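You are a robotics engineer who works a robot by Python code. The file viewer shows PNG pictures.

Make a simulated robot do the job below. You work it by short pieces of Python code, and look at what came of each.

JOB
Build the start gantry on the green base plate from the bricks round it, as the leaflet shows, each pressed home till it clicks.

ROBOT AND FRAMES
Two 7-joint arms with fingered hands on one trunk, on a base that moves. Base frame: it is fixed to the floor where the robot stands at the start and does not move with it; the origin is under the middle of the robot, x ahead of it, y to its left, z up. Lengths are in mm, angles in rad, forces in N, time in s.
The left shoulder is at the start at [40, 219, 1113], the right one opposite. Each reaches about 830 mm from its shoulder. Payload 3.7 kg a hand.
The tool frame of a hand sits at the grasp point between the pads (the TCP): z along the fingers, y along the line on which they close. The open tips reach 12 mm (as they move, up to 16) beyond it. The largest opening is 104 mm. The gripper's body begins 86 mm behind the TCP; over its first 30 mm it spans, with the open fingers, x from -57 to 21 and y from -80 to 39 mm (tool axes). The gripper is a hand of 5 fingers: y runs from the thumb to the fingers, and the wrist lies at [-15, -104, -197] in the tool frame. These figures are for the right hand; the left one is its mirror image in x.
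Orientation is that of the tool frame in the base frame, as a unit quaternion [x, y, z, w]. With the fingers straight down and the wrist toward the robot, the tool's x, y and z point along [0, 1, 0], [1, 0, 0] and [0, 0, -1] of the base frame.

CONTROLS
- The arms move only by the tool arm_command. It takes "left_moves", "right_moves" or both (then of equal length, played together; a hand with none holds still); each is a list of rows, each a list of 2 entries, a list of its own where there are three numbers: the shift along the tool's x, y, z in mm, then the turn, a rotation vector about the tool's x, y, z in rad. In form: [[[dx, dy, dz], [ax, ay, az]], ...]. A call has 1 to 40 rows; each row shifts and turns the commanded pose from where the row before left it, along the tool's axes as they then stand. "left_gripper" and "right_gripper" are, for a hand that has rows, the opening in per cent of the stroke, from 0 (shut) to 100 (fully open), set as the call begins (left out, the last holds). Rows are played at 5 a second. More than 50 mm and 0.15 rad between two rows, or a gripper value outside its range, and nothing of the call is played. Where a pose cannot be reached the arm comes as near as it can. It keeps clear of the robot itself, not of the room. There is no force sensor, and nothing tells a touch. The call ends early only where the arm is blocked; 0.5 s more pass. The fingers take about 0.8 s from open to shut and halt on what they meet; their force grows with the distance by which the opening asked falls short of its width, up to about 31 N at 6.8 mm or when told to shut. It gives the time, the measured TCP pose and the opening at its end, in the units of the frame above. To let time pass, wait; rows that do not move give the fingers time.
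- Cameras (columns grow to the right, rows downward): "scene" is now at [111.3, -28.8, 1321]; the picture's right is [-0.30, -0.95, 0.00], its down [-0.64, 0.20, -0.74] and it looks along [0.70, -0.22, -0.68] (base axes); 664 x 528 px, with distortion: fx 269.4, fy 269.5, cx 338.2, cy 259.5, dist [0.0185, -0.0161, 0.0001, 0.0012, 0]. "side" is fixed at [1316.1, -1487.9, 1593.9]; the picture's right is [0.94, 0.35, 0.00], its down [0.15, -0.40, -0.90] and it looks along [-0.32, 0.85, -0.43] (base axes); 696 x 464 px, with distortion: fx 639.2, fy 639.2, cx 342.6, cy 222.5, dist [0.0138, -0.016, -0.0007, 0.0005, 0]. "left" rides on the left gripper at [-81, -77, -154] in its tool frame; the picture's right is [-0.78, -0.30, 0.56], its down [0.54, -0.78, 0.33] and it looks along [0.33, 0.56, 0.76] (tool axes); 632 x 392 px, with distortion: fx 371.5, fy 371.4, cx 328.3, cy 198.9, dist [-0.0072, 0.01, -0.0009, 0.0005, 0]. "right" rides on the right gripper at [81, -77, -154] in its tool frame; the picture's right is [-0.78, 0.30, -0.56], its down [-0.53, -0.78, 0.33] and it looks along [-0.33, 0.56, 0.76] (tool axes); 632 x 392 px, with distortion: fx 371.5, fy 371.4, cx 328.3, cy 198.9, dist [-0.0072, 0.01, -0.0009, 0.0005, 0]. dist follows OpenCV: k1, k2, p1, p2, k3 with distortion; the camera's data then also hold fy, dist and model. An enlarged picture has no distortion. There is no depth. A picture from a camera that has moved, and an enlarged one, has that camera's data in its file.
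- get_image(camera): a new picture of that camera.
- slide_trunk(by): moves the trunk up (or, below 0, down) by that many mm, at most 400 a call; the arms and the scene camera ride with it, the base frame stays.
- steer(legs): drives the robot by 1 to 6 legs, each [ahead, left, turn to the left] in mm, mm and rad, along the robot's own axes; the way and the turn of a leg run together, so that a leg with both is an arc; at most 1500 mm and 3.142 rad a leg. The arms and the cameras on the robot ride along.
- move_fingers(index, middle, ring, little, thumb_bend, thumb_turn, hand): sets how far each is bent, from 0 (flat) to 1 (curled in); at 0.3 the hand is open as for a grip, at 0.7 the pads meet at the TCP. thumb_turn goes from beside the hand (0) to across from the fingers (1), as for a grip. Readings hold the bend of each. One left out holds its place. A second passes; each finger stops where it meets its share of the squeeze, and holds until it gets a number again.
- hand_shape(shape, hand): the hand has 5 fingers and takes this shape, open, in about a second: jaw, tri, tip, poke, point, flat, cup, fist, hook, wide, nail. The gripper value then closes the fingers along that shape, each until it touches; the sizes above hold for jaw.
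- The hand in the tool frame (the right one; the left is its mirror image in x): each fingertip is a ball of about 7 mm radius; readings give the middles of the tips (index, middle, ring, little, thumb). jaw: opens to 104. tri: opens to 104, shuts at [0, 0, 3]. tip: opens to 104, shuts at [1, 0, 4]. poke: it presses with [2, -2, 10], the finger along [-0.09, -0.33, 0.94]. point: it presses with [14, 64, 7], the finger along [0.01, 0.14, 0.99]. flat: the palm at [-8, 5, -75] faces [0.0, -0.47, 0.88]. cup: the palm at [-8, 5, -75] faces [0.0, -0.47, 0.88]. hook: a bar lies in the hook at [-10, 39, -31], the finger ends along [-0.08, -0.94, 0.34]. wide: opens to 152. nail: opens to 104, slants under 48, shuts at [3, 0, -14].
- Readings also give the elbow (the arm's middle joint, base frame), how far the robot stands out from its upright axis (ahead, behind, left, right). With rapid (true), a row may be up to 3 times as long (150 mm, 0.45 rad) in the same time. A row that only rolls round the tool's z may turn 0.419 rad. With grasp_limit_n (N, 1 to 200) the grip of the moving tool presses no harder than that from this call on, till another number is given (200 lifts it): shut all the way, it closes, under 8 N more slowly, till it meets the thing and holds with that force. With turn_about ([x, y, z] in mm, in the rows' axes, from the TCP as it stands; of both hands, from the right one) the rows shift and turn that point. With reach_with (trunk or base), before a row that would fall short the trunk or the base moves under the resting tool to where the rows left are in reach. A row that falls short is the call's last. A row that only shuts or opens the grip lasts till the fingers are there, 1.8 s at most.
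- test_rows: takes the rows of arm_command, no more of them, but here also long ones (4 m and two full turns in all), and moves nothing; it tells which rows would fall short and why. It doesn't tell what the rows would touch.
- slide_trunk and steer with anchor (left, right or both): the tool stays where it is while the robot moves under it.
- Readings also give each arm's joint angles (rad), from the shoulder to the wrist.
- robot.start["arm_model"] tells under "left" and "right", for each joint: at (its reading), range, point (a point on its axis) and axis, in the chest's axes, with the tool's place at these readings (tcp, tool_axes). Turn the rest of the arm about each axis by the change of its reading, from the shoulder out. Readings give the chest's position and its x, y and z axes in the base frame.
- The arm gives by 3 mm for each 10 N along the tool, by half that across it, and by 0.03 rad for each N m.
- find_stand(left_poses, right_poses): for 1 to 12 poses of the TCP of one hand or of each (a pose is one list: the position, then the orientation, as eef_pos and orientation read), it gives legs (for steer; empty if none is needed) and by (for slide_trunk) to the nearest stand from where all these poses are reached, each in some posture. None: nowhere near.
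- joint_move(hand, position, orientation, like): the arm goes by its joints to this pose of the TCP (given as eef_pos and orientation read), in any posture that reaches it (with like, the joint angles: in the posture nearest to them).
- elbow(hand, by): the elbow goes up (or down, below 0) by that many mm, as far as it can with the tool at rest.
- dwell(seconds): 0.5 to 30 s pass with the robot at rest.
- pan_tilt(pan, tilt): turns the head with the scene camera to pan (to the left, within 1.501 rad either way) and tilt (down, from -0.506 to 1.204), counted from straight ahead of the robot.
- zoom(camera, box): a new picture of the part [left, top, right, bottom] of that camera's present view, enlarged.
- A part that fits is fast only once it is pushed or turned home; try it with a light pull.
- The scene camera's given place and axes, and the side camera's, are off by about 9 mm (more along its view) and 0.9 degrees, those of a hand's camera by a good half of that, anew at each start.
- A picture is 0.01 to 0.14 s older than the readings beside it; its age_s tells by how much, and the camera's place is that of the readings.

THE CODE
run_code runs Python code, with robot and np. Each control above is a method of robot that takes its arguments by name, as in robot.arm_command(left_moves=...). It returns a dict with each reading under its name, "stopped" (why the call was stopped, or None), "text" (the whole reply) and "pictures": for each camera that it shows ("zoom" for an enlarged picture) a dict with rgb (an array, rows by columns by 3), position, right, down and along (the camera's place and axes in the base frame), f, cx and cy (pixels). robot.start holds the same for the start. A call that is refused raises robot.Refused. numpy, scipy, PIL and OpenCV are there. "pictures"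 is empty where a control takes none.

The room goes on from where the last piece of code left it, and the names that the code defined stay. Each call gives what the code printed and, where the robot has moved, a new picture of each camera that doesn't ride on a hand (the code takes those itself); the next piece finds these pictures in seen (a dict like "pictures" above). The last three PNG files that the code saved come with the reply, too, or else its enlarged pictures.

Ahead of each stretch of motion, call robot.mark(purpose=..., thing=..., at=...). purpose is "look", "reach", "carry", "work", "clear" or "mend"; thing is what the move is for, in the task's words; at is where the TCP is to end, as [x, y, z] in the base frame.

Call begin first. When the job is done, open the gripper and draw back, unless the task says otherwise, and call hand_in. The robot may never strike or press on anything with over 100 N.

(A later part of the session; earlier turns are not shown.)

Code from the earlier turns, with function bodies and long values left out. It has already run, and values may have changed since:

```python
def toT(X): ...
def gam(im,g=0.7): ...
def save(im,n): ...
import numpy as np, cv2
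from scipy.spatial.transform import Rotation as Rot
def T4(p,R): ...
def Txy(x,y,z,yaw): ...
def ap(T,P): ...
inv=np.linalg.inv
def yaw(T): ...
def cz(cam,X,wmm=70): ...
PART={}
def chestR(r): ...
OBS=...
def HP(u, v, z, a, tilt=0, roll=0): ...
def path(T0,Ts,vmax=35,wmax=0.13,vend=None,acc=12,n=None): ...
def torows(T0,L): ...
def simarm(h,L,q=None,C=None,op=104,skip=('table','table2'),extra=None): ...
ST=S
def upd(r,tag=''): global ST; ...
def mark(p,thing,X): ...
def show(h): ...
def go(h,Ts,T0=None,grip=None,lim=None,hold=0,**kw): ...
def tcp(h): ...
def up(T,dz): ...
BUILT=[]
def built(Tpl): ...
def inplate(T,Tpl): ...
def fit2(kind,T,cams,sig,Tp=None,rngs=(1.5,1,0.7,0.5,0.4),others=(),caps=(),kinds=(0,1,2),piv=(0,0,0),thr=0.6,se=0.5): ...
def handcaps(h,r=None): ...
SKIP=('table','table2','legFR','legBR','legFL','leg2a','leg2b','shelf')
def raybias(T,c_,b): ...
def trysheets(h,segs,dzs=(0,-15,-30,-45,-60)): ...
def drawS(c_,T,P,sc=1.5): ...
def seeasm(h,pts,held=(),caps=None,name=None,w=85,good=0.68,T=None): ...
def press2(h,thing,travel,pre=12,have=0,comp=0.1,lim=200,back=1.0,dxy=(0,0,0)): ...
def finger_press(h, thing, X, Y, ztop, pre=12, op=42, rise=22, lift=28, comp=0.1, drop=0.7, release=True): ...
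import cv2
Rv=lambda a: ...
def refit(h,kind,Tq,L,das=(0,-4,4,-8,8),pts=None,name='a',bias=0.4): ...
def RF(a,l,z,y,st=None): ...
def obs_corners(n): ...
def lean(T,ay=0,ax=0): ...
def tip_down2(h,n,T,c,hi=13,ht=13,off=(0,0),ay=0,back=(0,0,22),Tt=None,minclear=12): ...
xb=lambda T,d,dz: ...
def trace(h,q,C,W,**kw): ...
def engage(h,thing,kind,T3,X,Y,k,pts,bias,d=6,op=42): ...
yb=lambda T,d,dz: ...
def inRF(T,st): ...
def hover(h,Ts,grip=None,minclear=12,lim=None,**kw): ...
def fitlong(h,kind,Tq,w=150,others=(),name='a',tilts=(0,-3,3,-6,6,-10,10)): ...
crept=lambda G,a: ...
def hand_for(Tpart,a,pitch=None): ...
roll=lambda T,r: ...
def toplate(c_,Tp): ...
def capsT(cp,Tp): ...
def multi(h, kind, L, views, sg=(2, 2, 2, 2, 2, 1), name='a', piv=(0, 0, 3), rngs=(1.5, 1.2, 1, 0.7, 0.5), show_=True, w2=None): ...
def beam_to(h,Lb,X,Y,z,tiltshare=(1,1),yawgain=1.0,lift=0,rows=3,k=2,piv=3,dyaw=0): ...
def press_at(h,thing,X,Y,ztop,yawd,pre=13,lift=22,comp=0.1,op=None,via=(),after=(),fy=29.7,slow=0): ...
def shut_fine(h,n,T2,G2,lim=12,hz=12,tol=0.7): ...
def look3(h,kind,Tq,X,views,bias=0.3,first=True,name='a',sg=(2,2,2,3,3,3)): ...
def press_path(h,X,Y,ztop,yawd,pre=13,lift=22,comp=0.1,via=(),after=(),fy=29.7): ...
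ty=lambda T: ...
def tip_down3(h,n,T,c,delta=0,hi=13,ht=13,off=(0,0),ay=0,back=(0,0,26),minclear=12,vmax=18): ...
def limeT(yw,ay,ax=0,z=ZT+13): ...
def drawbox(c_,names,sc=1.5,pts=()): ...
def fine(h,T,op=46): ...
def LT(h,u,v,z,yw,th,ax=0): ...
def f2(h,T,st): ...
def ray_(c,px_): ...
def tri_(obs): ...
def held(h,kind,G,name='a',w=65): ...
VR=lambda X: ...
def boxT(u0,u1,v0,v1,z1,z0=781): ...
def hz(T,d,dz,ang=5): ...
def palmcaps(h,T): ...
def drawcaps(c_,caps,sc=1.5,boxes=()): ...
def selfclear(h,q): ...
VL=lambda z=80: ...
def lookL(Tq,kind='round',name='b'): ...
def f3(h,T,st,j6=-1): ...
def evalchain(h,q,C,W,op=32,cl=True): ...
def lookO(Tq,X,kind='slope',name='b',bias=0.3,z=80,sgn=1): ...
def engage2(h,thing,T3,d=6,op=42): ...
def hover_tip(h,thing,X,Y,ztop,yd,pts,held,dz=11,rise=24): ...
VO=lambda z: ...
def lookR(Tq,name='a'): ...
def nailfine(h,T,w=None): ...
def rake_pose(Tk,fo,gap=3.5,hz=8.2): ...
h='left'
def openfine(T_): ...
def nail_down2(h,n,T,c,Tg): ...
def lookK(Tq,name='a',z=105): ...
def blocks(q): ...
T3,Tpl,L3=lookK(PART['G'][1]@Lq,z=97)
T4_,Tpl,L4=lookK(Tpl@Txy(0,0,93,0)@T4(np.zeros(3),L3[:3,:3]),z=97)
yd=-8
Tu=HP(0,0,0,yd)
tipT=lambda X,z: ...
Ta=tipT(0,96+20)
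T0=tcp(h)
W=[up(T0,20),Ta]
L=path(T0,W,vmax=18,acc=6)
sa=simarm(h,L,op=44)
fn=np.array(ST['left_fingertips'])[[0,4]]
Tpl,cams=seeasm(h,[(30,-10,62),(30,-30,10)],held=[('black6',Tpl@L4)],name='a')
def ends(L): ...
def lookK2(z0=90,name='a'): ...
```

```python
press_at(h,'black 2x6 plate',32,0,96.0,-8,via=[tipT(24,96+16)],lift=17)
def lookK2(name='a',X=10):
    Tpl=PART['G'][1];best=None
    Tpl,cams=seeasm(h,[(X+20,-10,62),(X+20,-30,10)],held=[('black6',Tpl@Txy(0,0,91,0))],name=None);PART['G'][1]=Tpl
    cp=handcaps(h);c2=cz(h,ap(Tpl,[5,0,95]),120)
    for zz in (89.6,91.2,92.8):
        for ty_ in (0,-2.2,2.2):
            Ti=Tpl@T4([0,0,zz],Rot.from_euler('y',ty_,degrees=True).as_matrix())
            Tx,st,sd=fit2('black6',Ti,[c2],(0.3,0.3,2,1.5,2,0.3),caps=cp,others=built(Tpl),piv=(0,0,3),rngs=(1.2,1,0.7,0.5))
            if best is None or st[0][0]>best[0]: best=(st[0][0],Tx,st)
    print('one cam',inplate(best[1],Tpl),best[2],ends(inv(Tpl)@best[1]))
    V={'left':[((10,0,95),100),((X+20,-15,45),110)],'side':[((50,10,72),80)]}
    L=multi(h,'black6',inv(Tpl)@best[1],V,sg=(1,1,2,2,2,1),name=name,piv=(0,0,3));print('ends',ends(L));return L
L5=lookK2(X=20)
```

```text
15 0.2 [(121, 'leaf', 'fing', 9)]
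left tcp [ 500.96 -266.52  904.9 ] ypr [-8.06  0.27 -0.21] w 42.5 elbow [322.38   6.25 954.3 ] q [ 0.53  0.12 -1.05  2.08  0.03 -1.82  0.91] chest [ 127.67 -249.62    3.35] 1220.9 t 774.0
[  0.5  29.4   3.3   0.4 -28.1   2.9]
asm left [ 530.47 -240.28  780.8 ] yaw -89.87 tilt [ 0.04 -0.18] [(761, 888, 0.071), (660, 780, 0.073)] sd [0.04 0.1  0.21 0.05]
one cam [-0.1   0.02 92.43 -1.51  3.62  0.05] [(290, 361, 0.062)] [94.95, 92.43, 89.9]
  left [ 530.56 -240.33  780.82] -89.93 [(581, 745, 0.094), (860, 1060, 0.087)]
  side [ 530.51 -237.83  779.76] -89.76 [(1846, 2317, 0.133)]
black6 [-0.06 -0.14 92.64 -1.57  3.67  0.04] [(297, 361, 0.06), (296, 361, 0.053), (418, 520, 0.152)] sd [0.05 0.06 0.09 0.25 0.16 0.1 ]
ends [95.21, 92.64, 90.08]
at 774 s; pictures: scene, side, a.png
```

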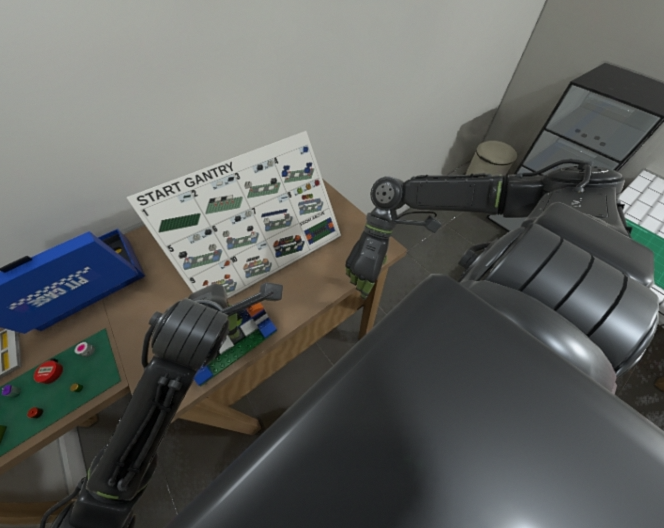

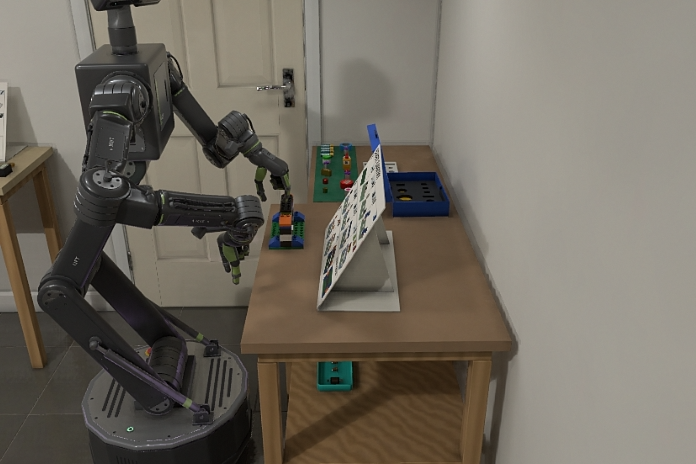

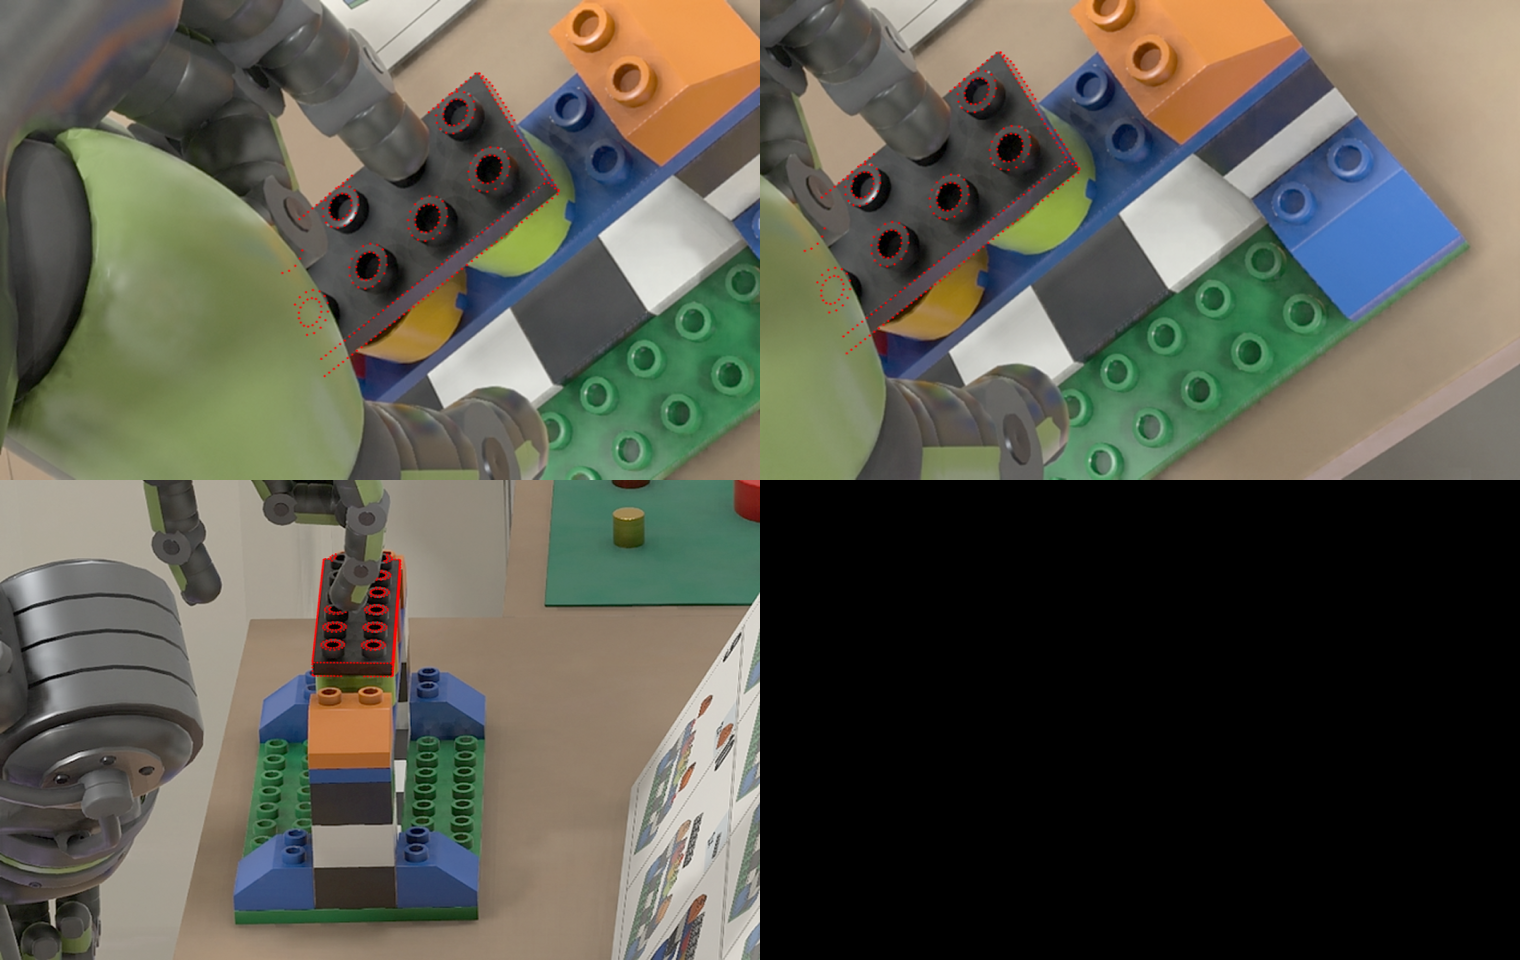

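```python
press_at(h,'black 2x6 plate',-32,0,96.0,-8,via=[tipT(20,96+19),tipT(-28,96+18)],lift=17,pre=14)
L5=lookK2(X=-15)
```

```text
17 0.19 [(124, 'leaf', 'fing', 11)]
left tcp [ 502.17 -203.3   905.5 ] ypr [-7.96 -0.07 -0.09] w 44.1 elbow [300.7   63.08 955.1 ] q [ 0.48  0.3  -0.95  2.21  0.12 -1.77  0.86] chest [ 126.66 -247.89    3.34] 1220.2 t 777.8
[  0.5  29.4   3.3   0.4 -28.1   2.9]
asm left [ 531.93 -239.08  780.94] yaw -89.99 tilt [ 0.05 -0.24] [(632, 833, 0.081), (720, 857, 0.072)] sd [0.08 0.07 0.14 0.05]
one cam [-0.02  0.06 90.15 -0.3  -0.86  0.02] [(497, 606, 0.058)] [89.55, 90.15, 90.74]
  left [ 532.03 -239.13  781.02] -90.08 [(669, 944, 0.111), (992, 1293, 0.101)]
  side [ 530.7  -237.34  779.45] -89.86 [(1937, 2402, 0.132)]
black6 [ 0.06 -0.15 90.44 -0.56 -1.02  0.02] [(497, 609, 0.061), (441, 609, 0.07), (512, 669, 0.173)] sd [0.04 0.05 0.06 0.18 0.11 0.08]
ends [89.73, 90.44, 91.15]
at 778 s; pictures: scene, side, a.png
```

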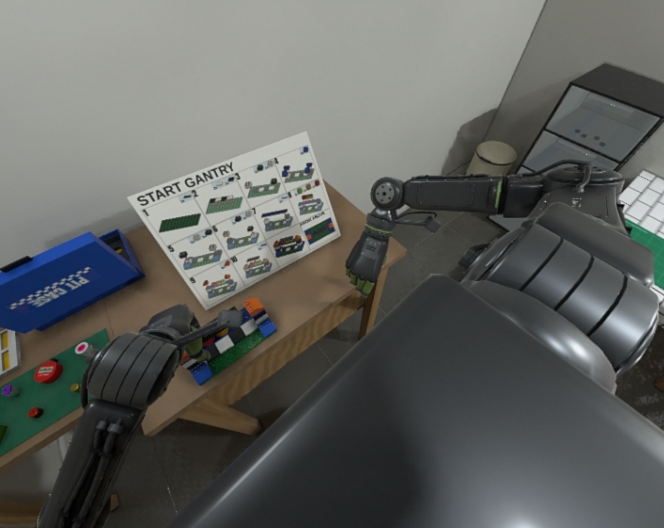

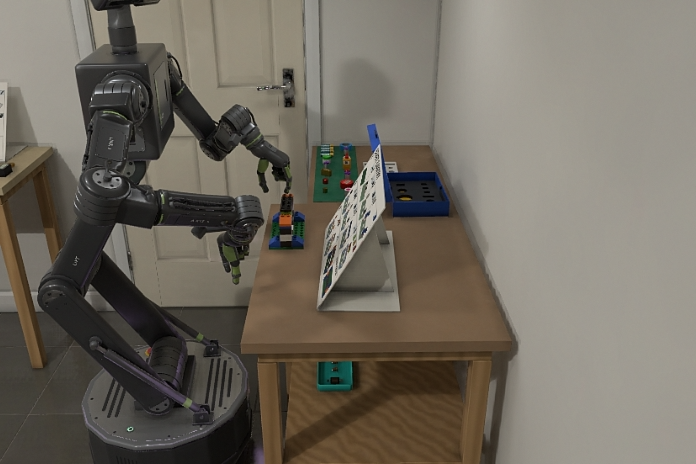

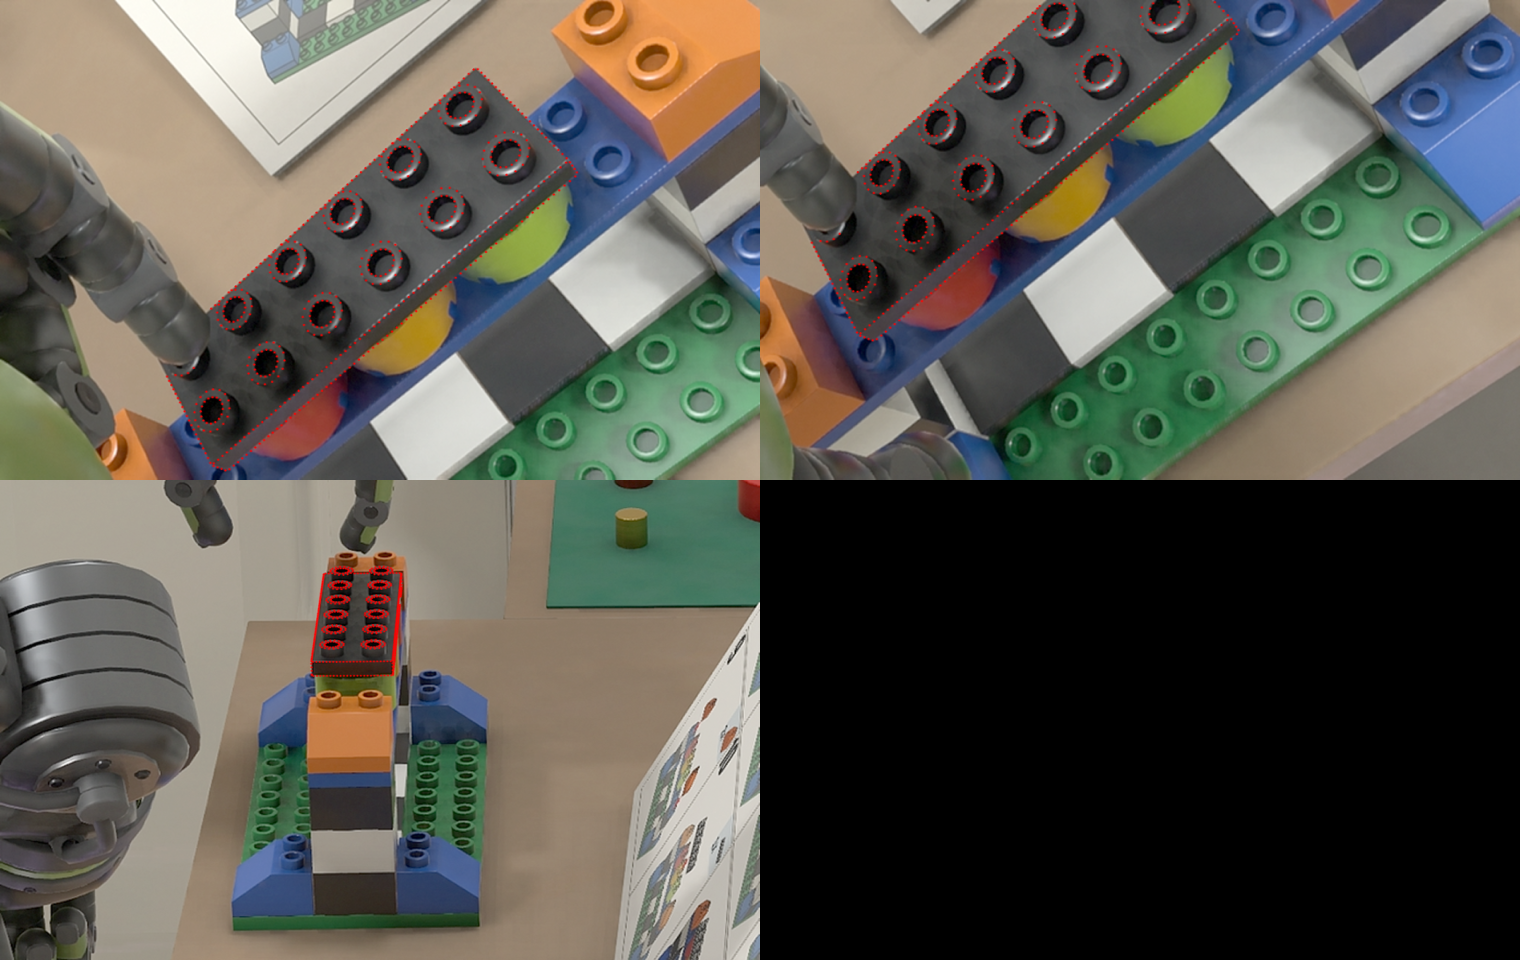

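```python
import inspect
print(tcp('left'))
print([b[0] for b in BUILT])
```

```text
[[ -0.26   0.97   0.   542.55]
 [  0.97   0.26  -0.     8.63]
 [ -0.     0.    -1.   904.19]
 [  0.     0.     0.     1.  ]]
['BTA', 'WTA', 'BTB', 'WTB', 'W1', 'K1', 'S1', 'S2', 'S3', 'S4', 'K3', 'W2', 'K2', 'W3', 'B12', 'red', 'amber', 'lime', 'O1', 'O2']
at 778 s; pictures: none, as the robot has not moved
```

```python
h='left'
press_at(h,'black 2x6 plate',32,0,96.0,-8,via=[tipT(-20,96+17),tipT(28,96+16)],lift=17,pre=14)
L5=lookK2(X=20)
```

```text
17 0.2 [(120, 'leaf', 'fing', 11)]
left tcp [ 501.49 -265.77  904.6 ] ypr [-7.8   0.05  0.25] w 44.8 elbow [318.73   4.54 950.5 ] q [ 0.53  0.12 -1.05  2.08  0.03 -1.83  0.91] chest [ 127.72 -249.75    3.35] 1220.2 t 781.6
[  0.5  29.4   3.3   0.4 -28.1   2.9]
asm left [ 530.51 -239.03  781.85] yaw -89.97 tilt [ 0.   -0.13] [(759, 875, 0.071), (689, 797, 0.069)] sd [0.04 0.1  0.21 0.05]
one cam [-0.07  0.08 89.66  0.12  0.44  0.09] [(291, 385, 0.071)] [89.96, 89.66, 89.36]
  left [ 530.61 -239.09  781.83] -90.04 [(563, 715, 0.076), (860, 1042, 0.083)]
  side [ 530.64 -236.9   779.22] -89.86 [(1882, 2325, 0.128)]
black6 [-0.   -0.09 89.9   0.25  0.45  0.06] [(324, 393, 0.067), (312, 393, 0.073), (432, 546, 0.151)] sd [0.05 0.06 0.09 0.24 0.16 0.1 ]
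ends [90.21, 89.9, 89.58]
at 782 s; pictures: scene, side, a.png
```

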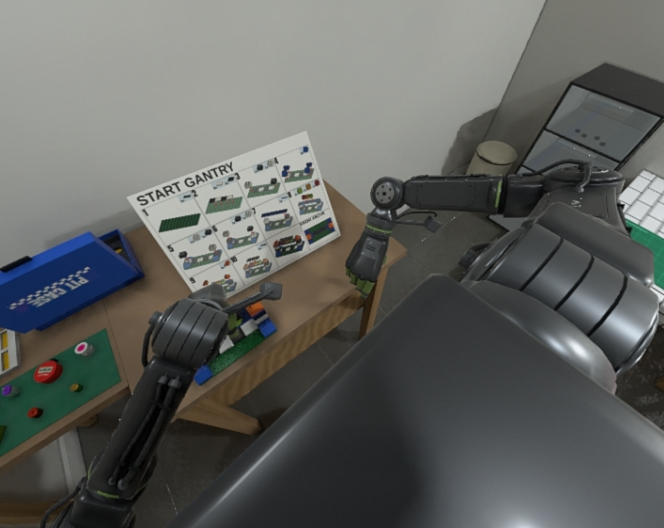

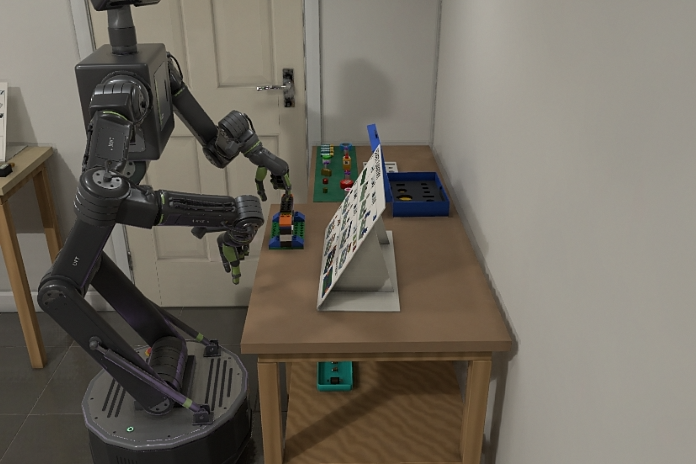

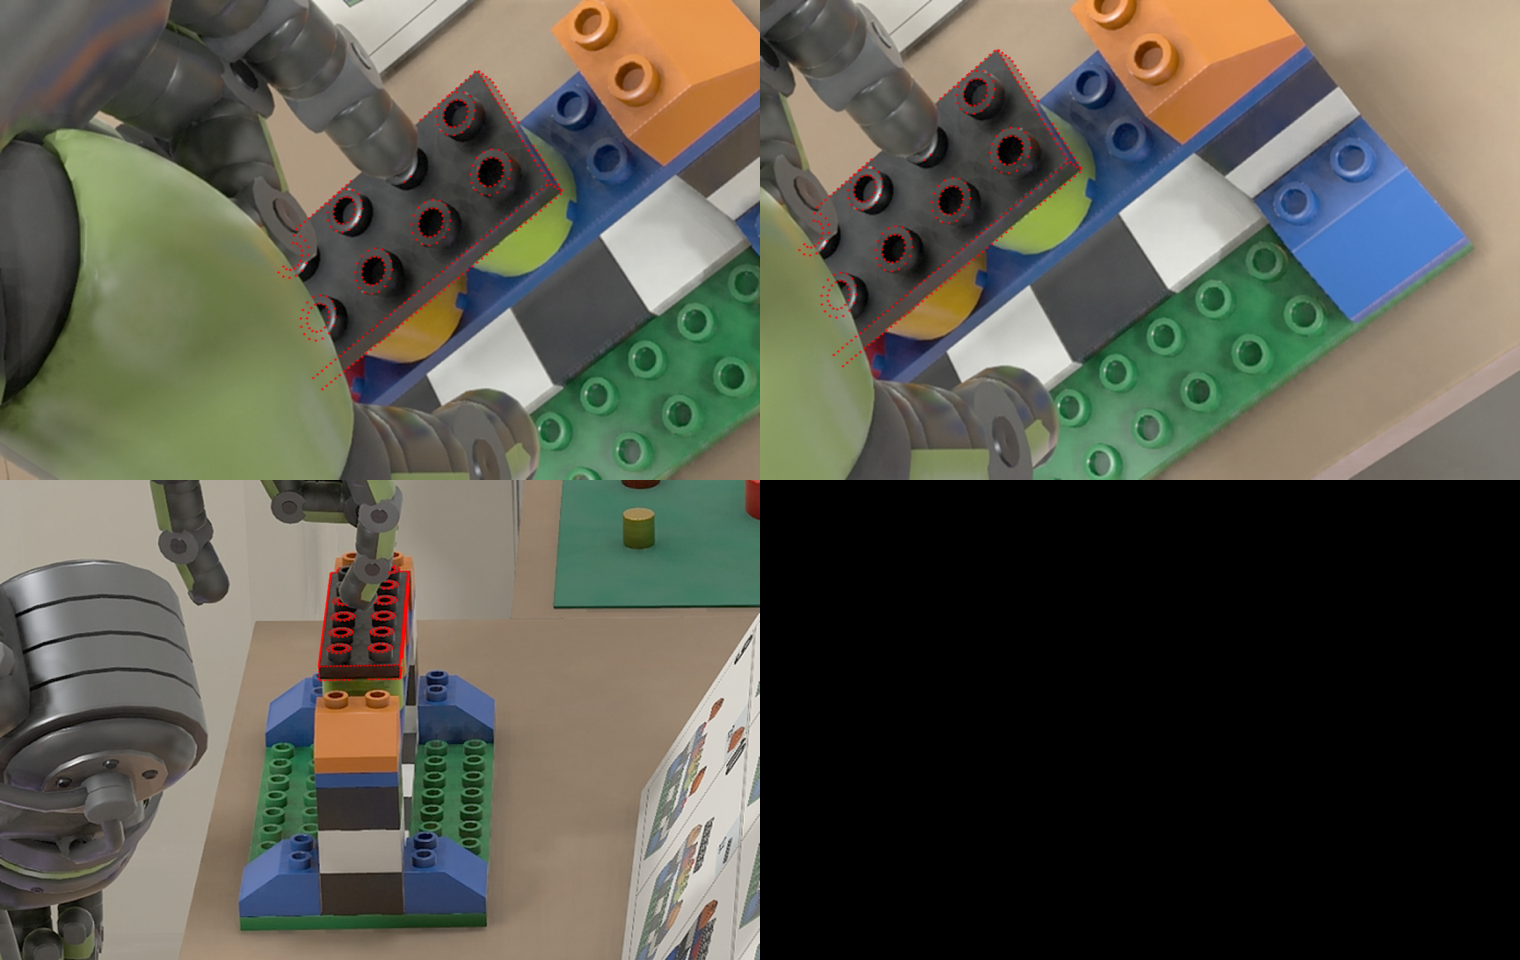

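```python
Tpl=PART['G'][1]
c1=cz('side',ap(Tpl,[0,0,90]),45)
c2=cz('scene',ap(Tpl,[0,0,70]),230)
c3=cz('left',ap(Tpl,[-5,-16,85]),70)
from PIL import Image
ims=[gam(c['rgb']) if False else c['rgb'] for c in (c1,c2,c3)]
print([i.shape for i in ims])
for i,im in enumerate(ims): save(im,'abc'[i])
```

```text
[(460, 696, 3), (524, 664, 3), (389, 632, 3)]
at 782 s; pictures: a.png, b.png, c.png
```

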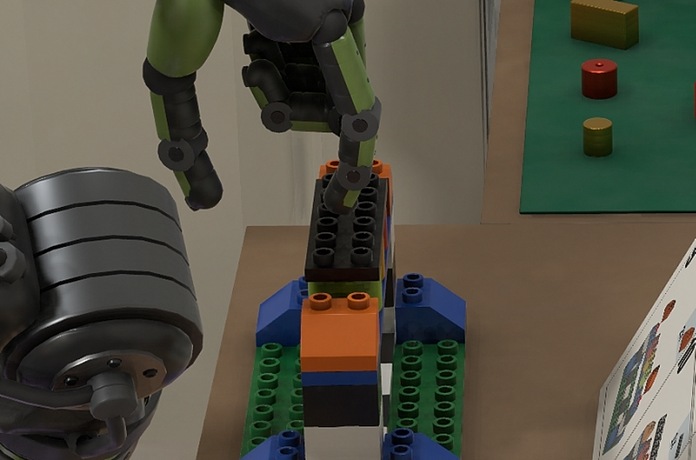

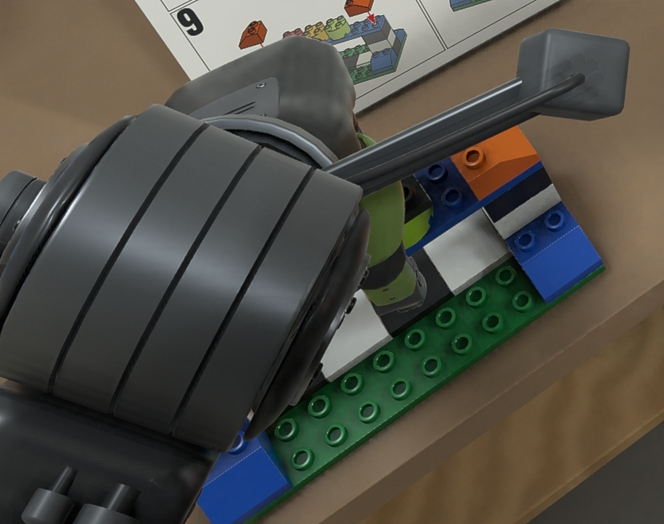

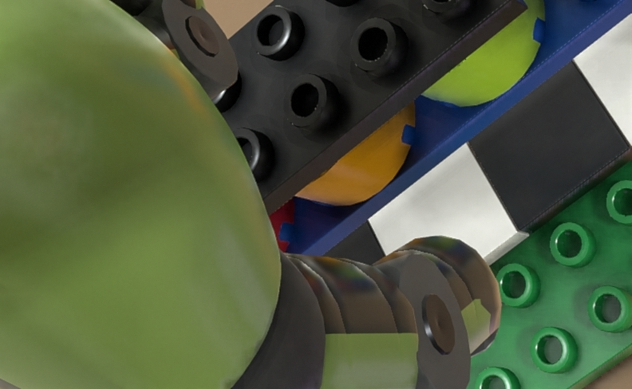

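```python
press_at(h,'black 2x6 plate',-16,0,96.0,-8,via=[tipT(20,96+17),tipT(-12,96+16)],lift=19,pre=14,after=[tipT(-26,96+26)])
L6=lookK2(X=-5)
```

```text
17 0.19 [(123, 'leaf', 'fing', 10)]
left tcp [ 499.78 -208.7   913.7 ] ypr [-8.13  0.    0.  ] w 42.1 elbow [308.34  54.96 957.3 ] q [ 0.5   0.28 -0.95  2.22  0.12 -1.81  0.86] chest [ 127.81 -249.03    3.35] 1221.4 t 785.4
[  0.1  29.2   4.9   0.4 -28.1   2.9]
asm left [ 530.85 -240.08  780.21] yaw -89.88 tilt [-0.05 -0.25] [(637, 829, 0.083), (703, 842, 0.07)] sd [0.07 0.09 0.19 0.04]
one cam [-0.1   0.03 89.4   0.18  0.13  0.03] [(487, 613, 0.061)] [89.49, 89.4, 89.31]
  left [ 530.93 -240.12  780.3 ] -89.96 [(695, 945, 0.107), (986, 1243, 0.092)]
  side [ 530.7  -237.27  779.42] -89.86 [(1930, 2389, 0.128)]
black6 [ 0.   -0.1  89.61  0.01  0.01  0.04] [(500, 618, 0.064), (468, 618, 0.069), (533, 653, 0.15)] sd [0.03 0.05 0.06 0.18 0.1  0.07]
ends [89.61, 89.61, 89.6]
at 785 s; pictures: scene, side, a.png
```

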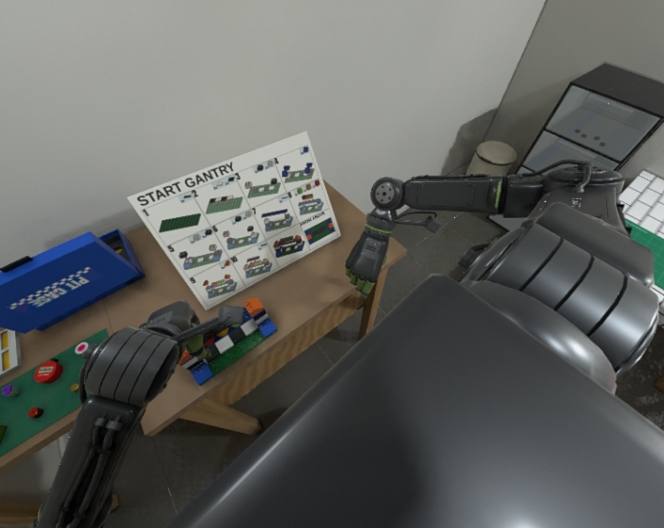

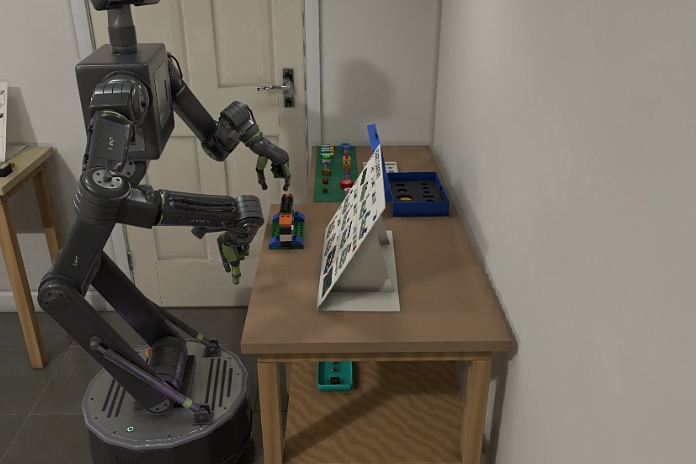

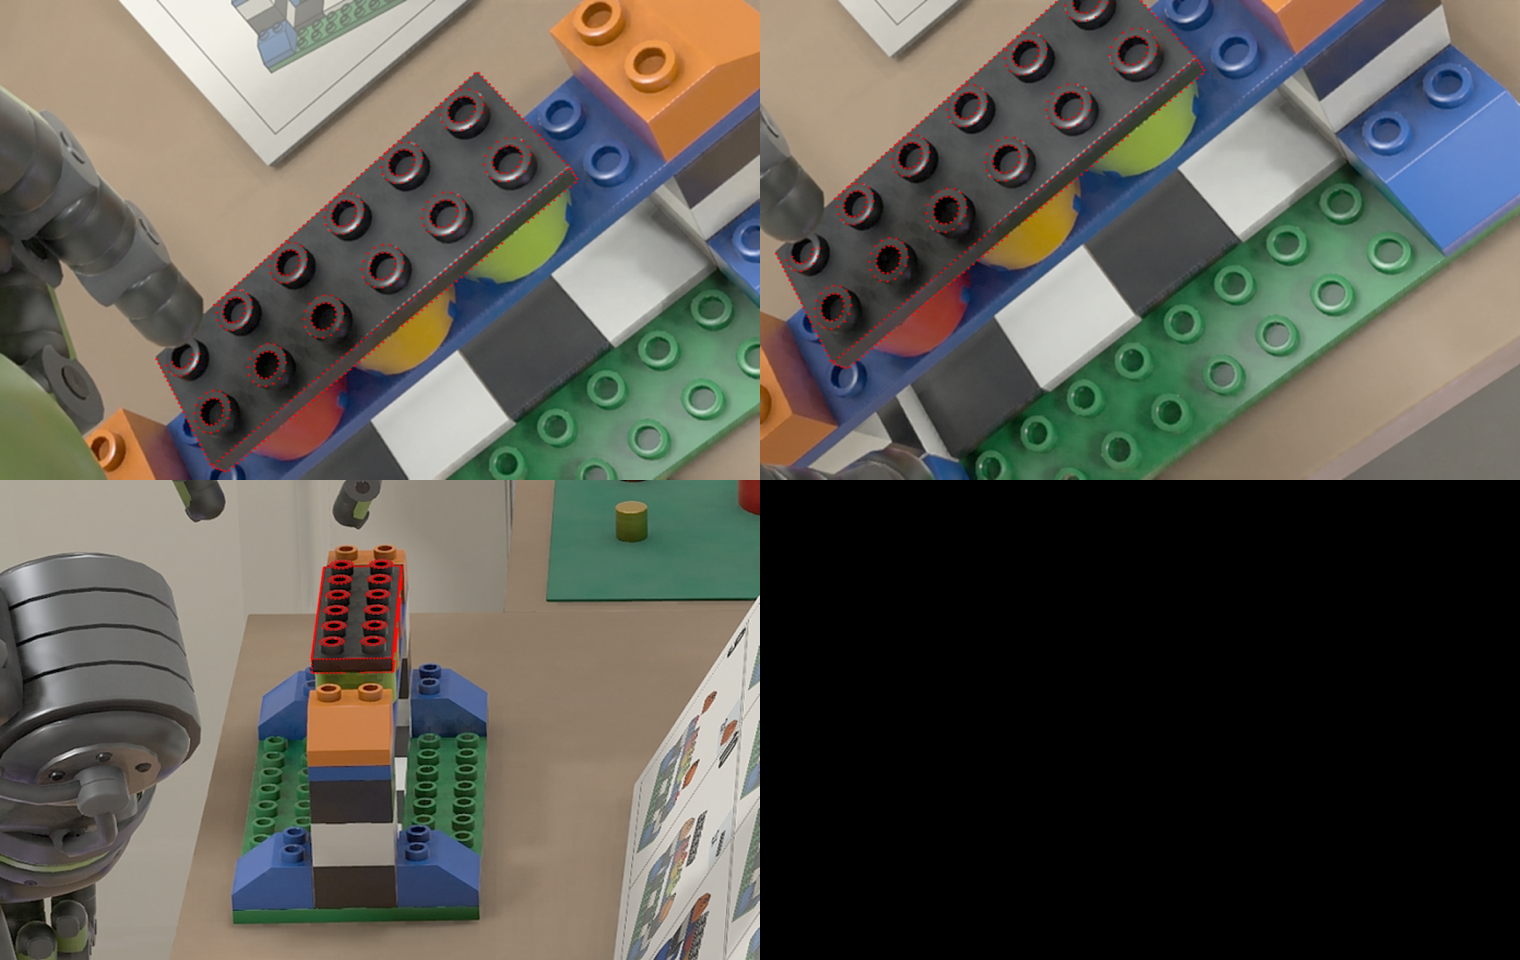

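```python
BUILT.append(('K6',Txy(0,0,89.6,0)))
for b in BUILT: print(b[0],np.round(b[1][:3,3],1),round(float(np.degrees(yaw(b[1]))),0))
z1=robot.zoom(camera='scene',box=[235,200,345,288])['pictures']['zoom']['rgb']
z2=robot.zoom(camera='scene',box=[125,128,350,312])['pictures']['zoom']['rgb']
z3=robot.zoom(camera='scene',box=[175,290,290,390])['pictures']['zoom']['rgb']
save(cv2.resize(z1,None,fx=1.8,fy=1.8,interpolation=cv2.INTER_CUBIC),'a');save(cv2.resize(z2,None,fx=1.8,fy=1.8,interpolation=cv2.INTER_CUBIC),'b');save(cv2.resize(z3,None,fx=1.8,fy=1.8,interpolation=cv2.INTER_CUBIC),'c')
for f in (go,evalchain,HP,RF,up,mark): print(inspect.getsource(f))
```

```text
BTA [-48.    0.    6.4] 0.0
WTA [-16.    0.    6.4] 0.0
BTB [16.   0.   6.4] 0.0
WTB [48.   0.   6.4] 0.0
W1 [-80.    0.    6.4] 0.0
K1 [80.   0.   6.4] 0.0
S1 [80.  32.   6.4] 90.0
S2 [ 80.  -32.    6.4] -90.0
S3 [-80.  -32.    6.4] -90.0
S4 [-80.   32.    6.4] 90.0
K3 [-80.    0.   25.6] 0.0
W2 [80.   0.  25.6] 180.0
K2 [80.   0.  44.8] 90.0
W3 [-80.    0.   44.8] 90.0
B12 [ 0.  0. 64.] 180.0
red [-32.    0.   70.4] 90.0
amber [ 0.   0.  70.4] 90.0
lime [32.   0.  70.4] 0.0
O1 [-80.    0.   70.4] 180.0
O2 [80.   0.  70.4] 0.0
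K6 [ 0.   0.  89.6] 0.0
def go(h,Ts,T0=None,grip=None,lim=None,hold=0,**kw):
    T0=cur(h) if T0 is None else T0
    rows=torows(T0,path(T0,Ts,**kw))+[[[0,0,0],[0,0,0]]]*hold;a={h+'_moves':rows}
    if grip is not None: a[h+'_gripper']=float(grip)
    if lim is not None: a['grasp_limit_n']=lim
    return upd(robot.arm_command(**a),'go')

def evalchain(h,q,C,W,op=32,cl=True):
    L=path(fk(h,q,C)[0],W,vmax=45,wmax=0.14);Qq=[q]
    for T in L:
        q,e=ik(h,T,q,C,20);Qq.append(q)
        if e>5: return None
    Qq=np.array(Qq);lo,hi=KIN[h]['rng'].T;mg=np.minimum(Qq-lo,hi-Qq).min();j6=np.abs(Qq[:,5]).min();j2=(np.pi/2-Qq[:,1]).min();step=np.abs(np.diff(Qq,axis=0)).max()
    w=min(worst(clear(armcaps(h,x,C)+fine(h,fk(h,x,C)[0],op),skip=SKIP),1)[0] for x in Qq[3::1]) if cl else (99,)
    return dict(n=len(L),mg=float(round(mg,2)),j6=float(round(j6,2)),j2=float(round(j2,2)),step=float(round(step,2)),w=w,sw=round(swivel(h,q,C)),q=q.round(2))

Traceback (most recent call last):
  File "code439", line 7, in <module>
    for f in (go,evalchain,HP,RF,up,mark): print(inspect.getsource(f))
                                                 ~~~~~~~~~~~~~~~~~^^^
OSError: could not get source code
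at 785 s; pictures: a.png, b.png, c.png
```

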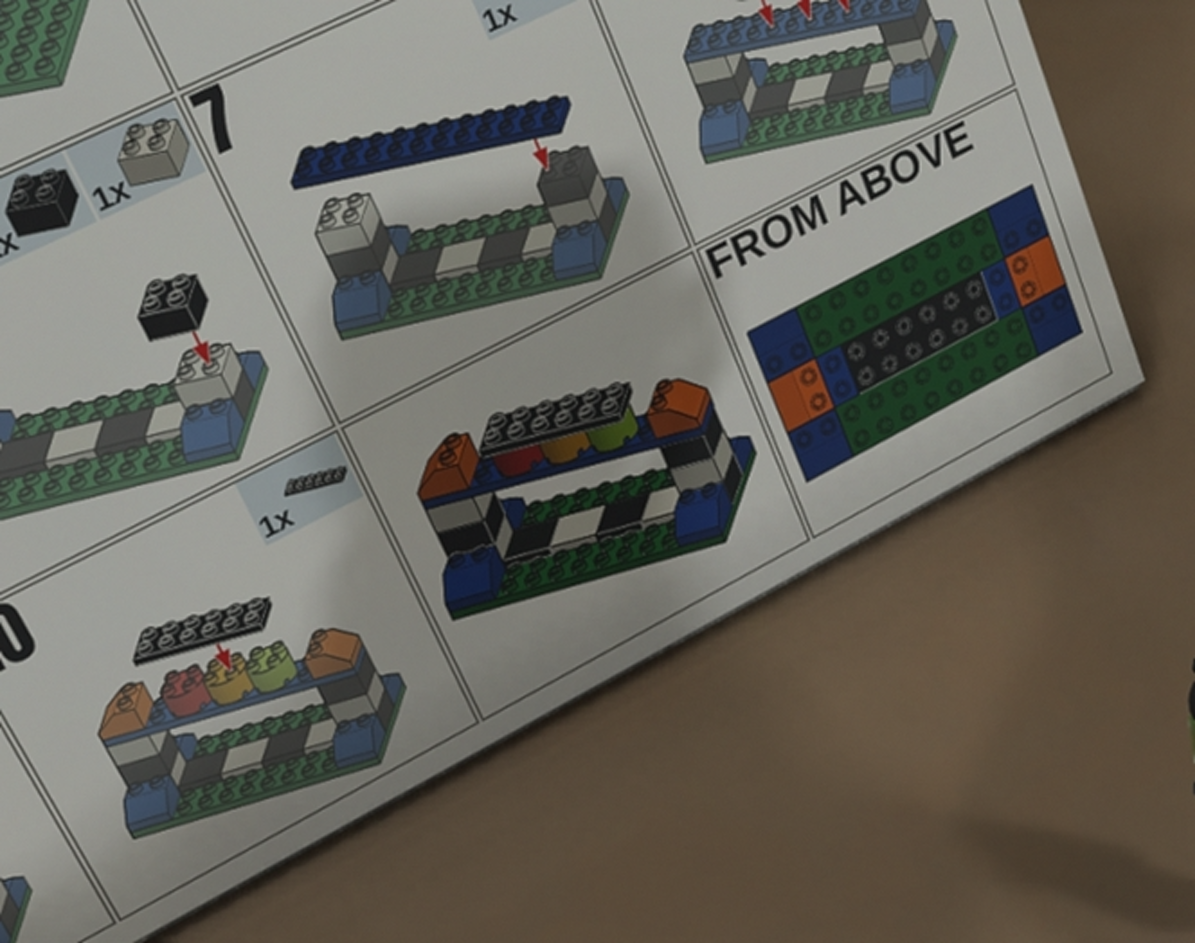

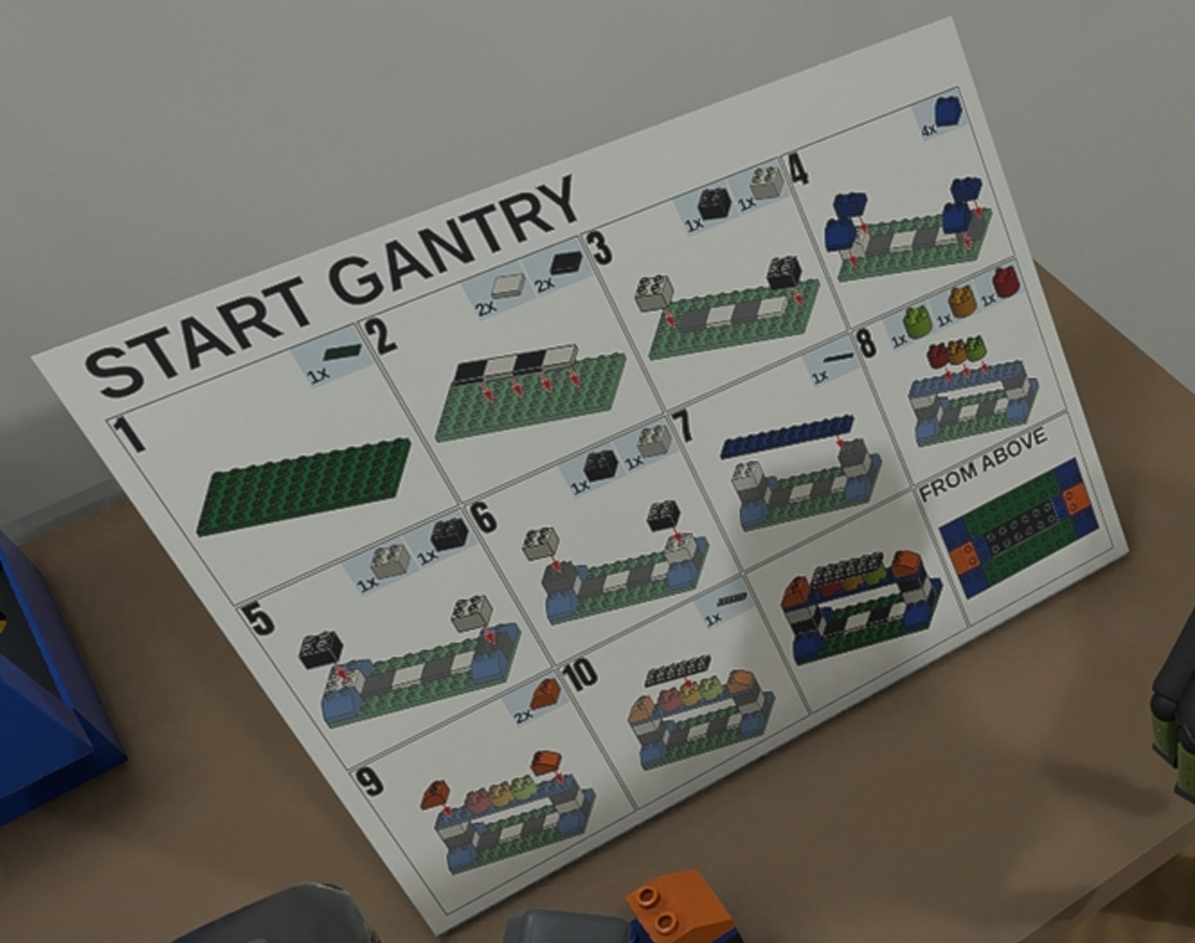

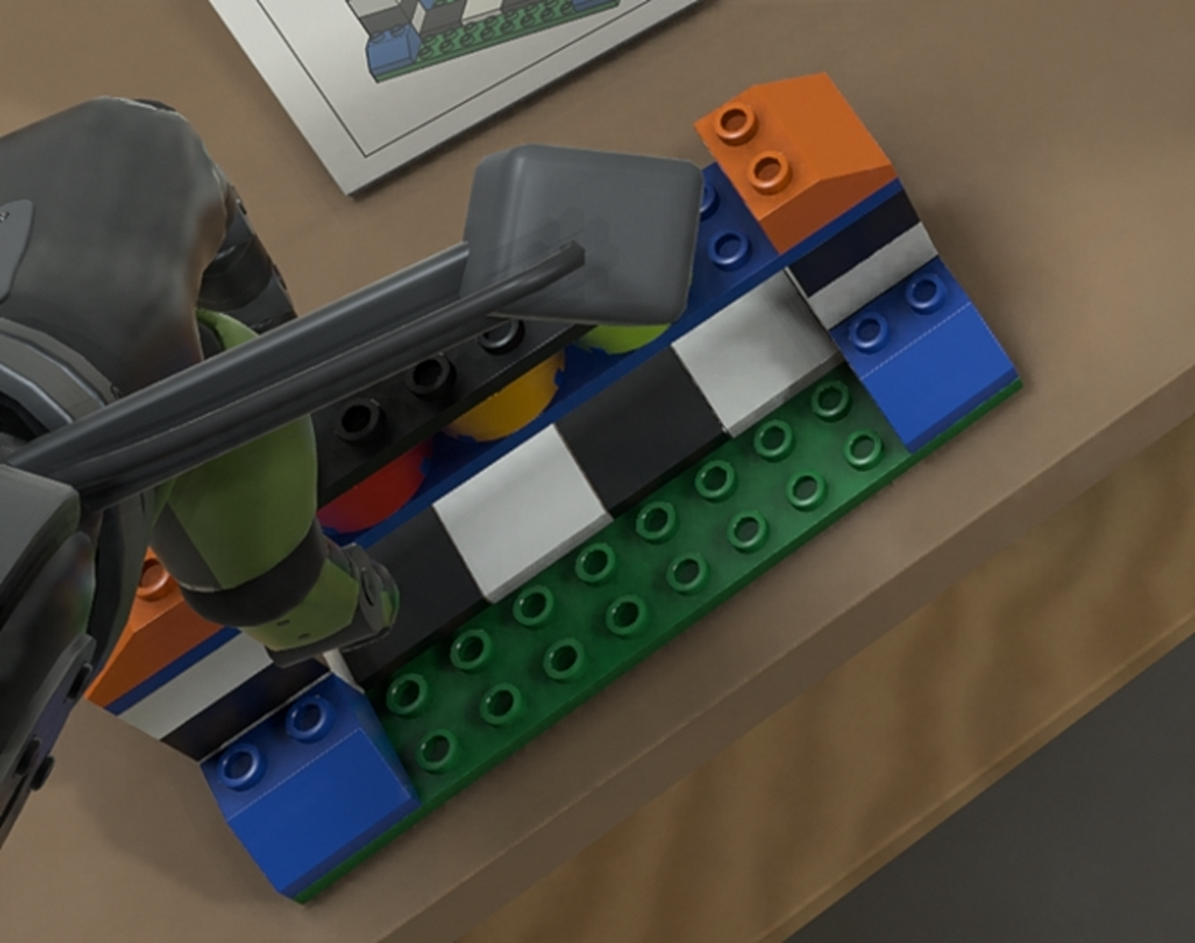

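```python
import traceback
print([k for k in ST.keys() if 'left' in k])
q=np.array(ST['left_joints']) if 'left_joints' in ST else None
print(q)
T0=tcp('left');print(toT(T0[:3,3]))
C=chestR(ST)
for W in ([up(T0,25),HP(440,20,935,-30)],[up(T0,25),HP(440,-60,950,-20)],[up(T0,25),HP(420,-40,950,-25)],[up(T0,25),HP(400,-20,940,-25)],[up(T0,25),HP(430,-30,930,-25)]):
    try: print(toT(W[-1][:3,3]),evalchain('left',q,C,W,op=100))
    except Exception: traceback.print_exc()
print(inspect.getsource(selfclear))
print(list(OBS.keys()) if isinstance(OBS,dict) else [o[0] for o in OBS], SKIP)
```

```text
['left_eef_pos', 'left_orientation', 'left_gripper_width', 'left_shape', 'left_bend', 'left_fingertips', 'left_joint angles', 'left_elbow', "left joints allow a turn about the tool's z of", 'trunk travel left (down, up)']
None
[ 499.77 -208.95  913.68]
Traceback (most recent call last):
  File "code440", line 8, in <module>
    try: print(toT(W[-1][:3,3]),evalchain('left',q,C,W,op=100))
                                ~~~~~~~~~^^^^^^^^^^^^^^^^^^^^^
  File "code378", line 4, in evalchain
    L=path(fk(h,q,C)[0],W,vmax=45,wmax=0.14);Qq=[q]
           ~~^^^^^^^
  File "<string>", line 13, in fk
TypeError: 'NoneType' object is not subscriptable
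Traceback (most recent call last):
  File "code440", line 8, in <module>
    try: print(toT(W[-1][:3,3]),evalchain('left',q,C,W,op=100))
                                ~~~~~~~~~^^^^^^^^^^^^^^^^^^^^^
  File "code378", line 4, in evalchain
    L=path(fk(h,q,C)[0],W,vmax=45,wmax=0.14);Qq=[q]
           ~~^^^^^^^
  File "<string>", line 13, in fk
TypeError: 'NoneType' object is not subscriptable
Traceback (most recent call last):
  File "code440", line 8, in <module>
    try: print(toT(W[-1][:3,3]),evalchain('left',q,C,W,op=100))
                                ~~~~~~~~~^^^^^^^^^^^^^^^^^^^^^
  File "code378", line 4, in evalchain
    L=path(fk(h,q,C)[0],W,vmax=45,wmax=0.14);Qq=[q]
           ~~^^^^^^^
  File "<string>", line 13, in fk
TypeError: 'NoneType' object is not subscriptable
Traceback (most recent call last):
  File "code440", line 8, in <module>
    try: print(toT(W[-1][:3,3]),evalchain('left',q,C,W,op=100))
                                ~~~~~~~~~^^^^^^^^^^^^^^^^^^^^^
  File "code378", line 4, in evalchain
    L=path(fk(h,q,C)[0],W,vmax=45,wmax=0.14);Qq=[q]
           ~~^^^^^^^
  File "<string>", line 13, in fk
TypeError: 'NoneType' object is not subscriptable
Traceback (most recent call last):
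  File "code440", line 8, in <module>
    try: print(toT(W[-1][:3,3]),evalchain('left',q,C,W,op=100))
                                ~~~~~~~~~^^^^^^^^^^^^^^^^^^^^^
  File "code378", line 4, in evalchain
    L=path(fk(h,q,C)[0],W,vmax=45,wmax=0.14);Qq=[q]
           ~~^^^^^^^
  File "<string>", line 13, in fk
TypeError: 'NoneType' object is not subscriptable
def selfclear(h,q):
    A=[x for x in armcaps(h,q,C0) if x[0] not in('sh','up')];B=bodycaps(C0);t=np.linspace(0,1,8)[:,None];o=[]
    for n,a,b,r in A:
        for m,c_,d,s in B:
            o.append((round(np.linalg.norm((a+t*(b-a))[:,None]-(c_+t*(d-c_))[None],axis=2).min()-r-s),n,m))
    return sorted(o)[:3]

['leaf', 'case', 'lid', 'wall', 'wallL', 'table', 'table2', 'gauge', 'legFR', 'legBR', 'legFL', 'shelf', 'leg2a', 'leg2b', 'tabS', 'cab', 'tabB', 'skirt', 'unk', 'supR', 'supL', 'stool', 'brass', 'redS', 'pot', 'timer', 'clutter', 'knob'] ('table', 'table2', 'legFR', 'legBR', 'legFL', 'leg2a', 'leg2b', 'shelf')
at 785 s; pictures: none, as the robot has not moved
```

```python
q=np.array(ST['left_joint angles']);print(q)
for W in ([up(T0,25),HP(440,20,935,-30)],[up(T0,25),HP(440,-60,950,-20)],[up(T0,25),HP(420,-40,950,-25)],[up(T0,25),HP(400,-20,940,-25)],[up(T0,25),HP(430,-30,930,-25)],[up(T0,25),HP(450,-40,940,-25)]):
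    try:
        r=evalchain('left',q,C,W,op=100);print(toT(W[-1][:3,3]),r, selfclear('left',r['q']) if r else None)
    except Exception: traceback.print_exc()
```

```text
[ 0.5   0.28 -0.95  2.22  0.12 -1.81  0.86]
[440.  20. 935.] {'n': 9, 'mg': 0.03, 'j6': 0.89, 'j2': 0.18, 'step': 0.21, 'w': (147, 'leaf', 'idx'), 'sw': -2, 'q': array([-0.18,  1.39, -0.14,  2.43,  0.98, -0.89,  0.37])} [(104, 'cam', 'chest'), (116, 'cam', 'chest'), (162, 'wr', 'chest')]
[440. -60. 950.] None None
[420. -40. 950.] None None
[400. -20. 940.] None None
[430. -30. 930.] None None
[450. -40. 940.] None None
at 785 s; pictures: none, as the robot has not moved
```

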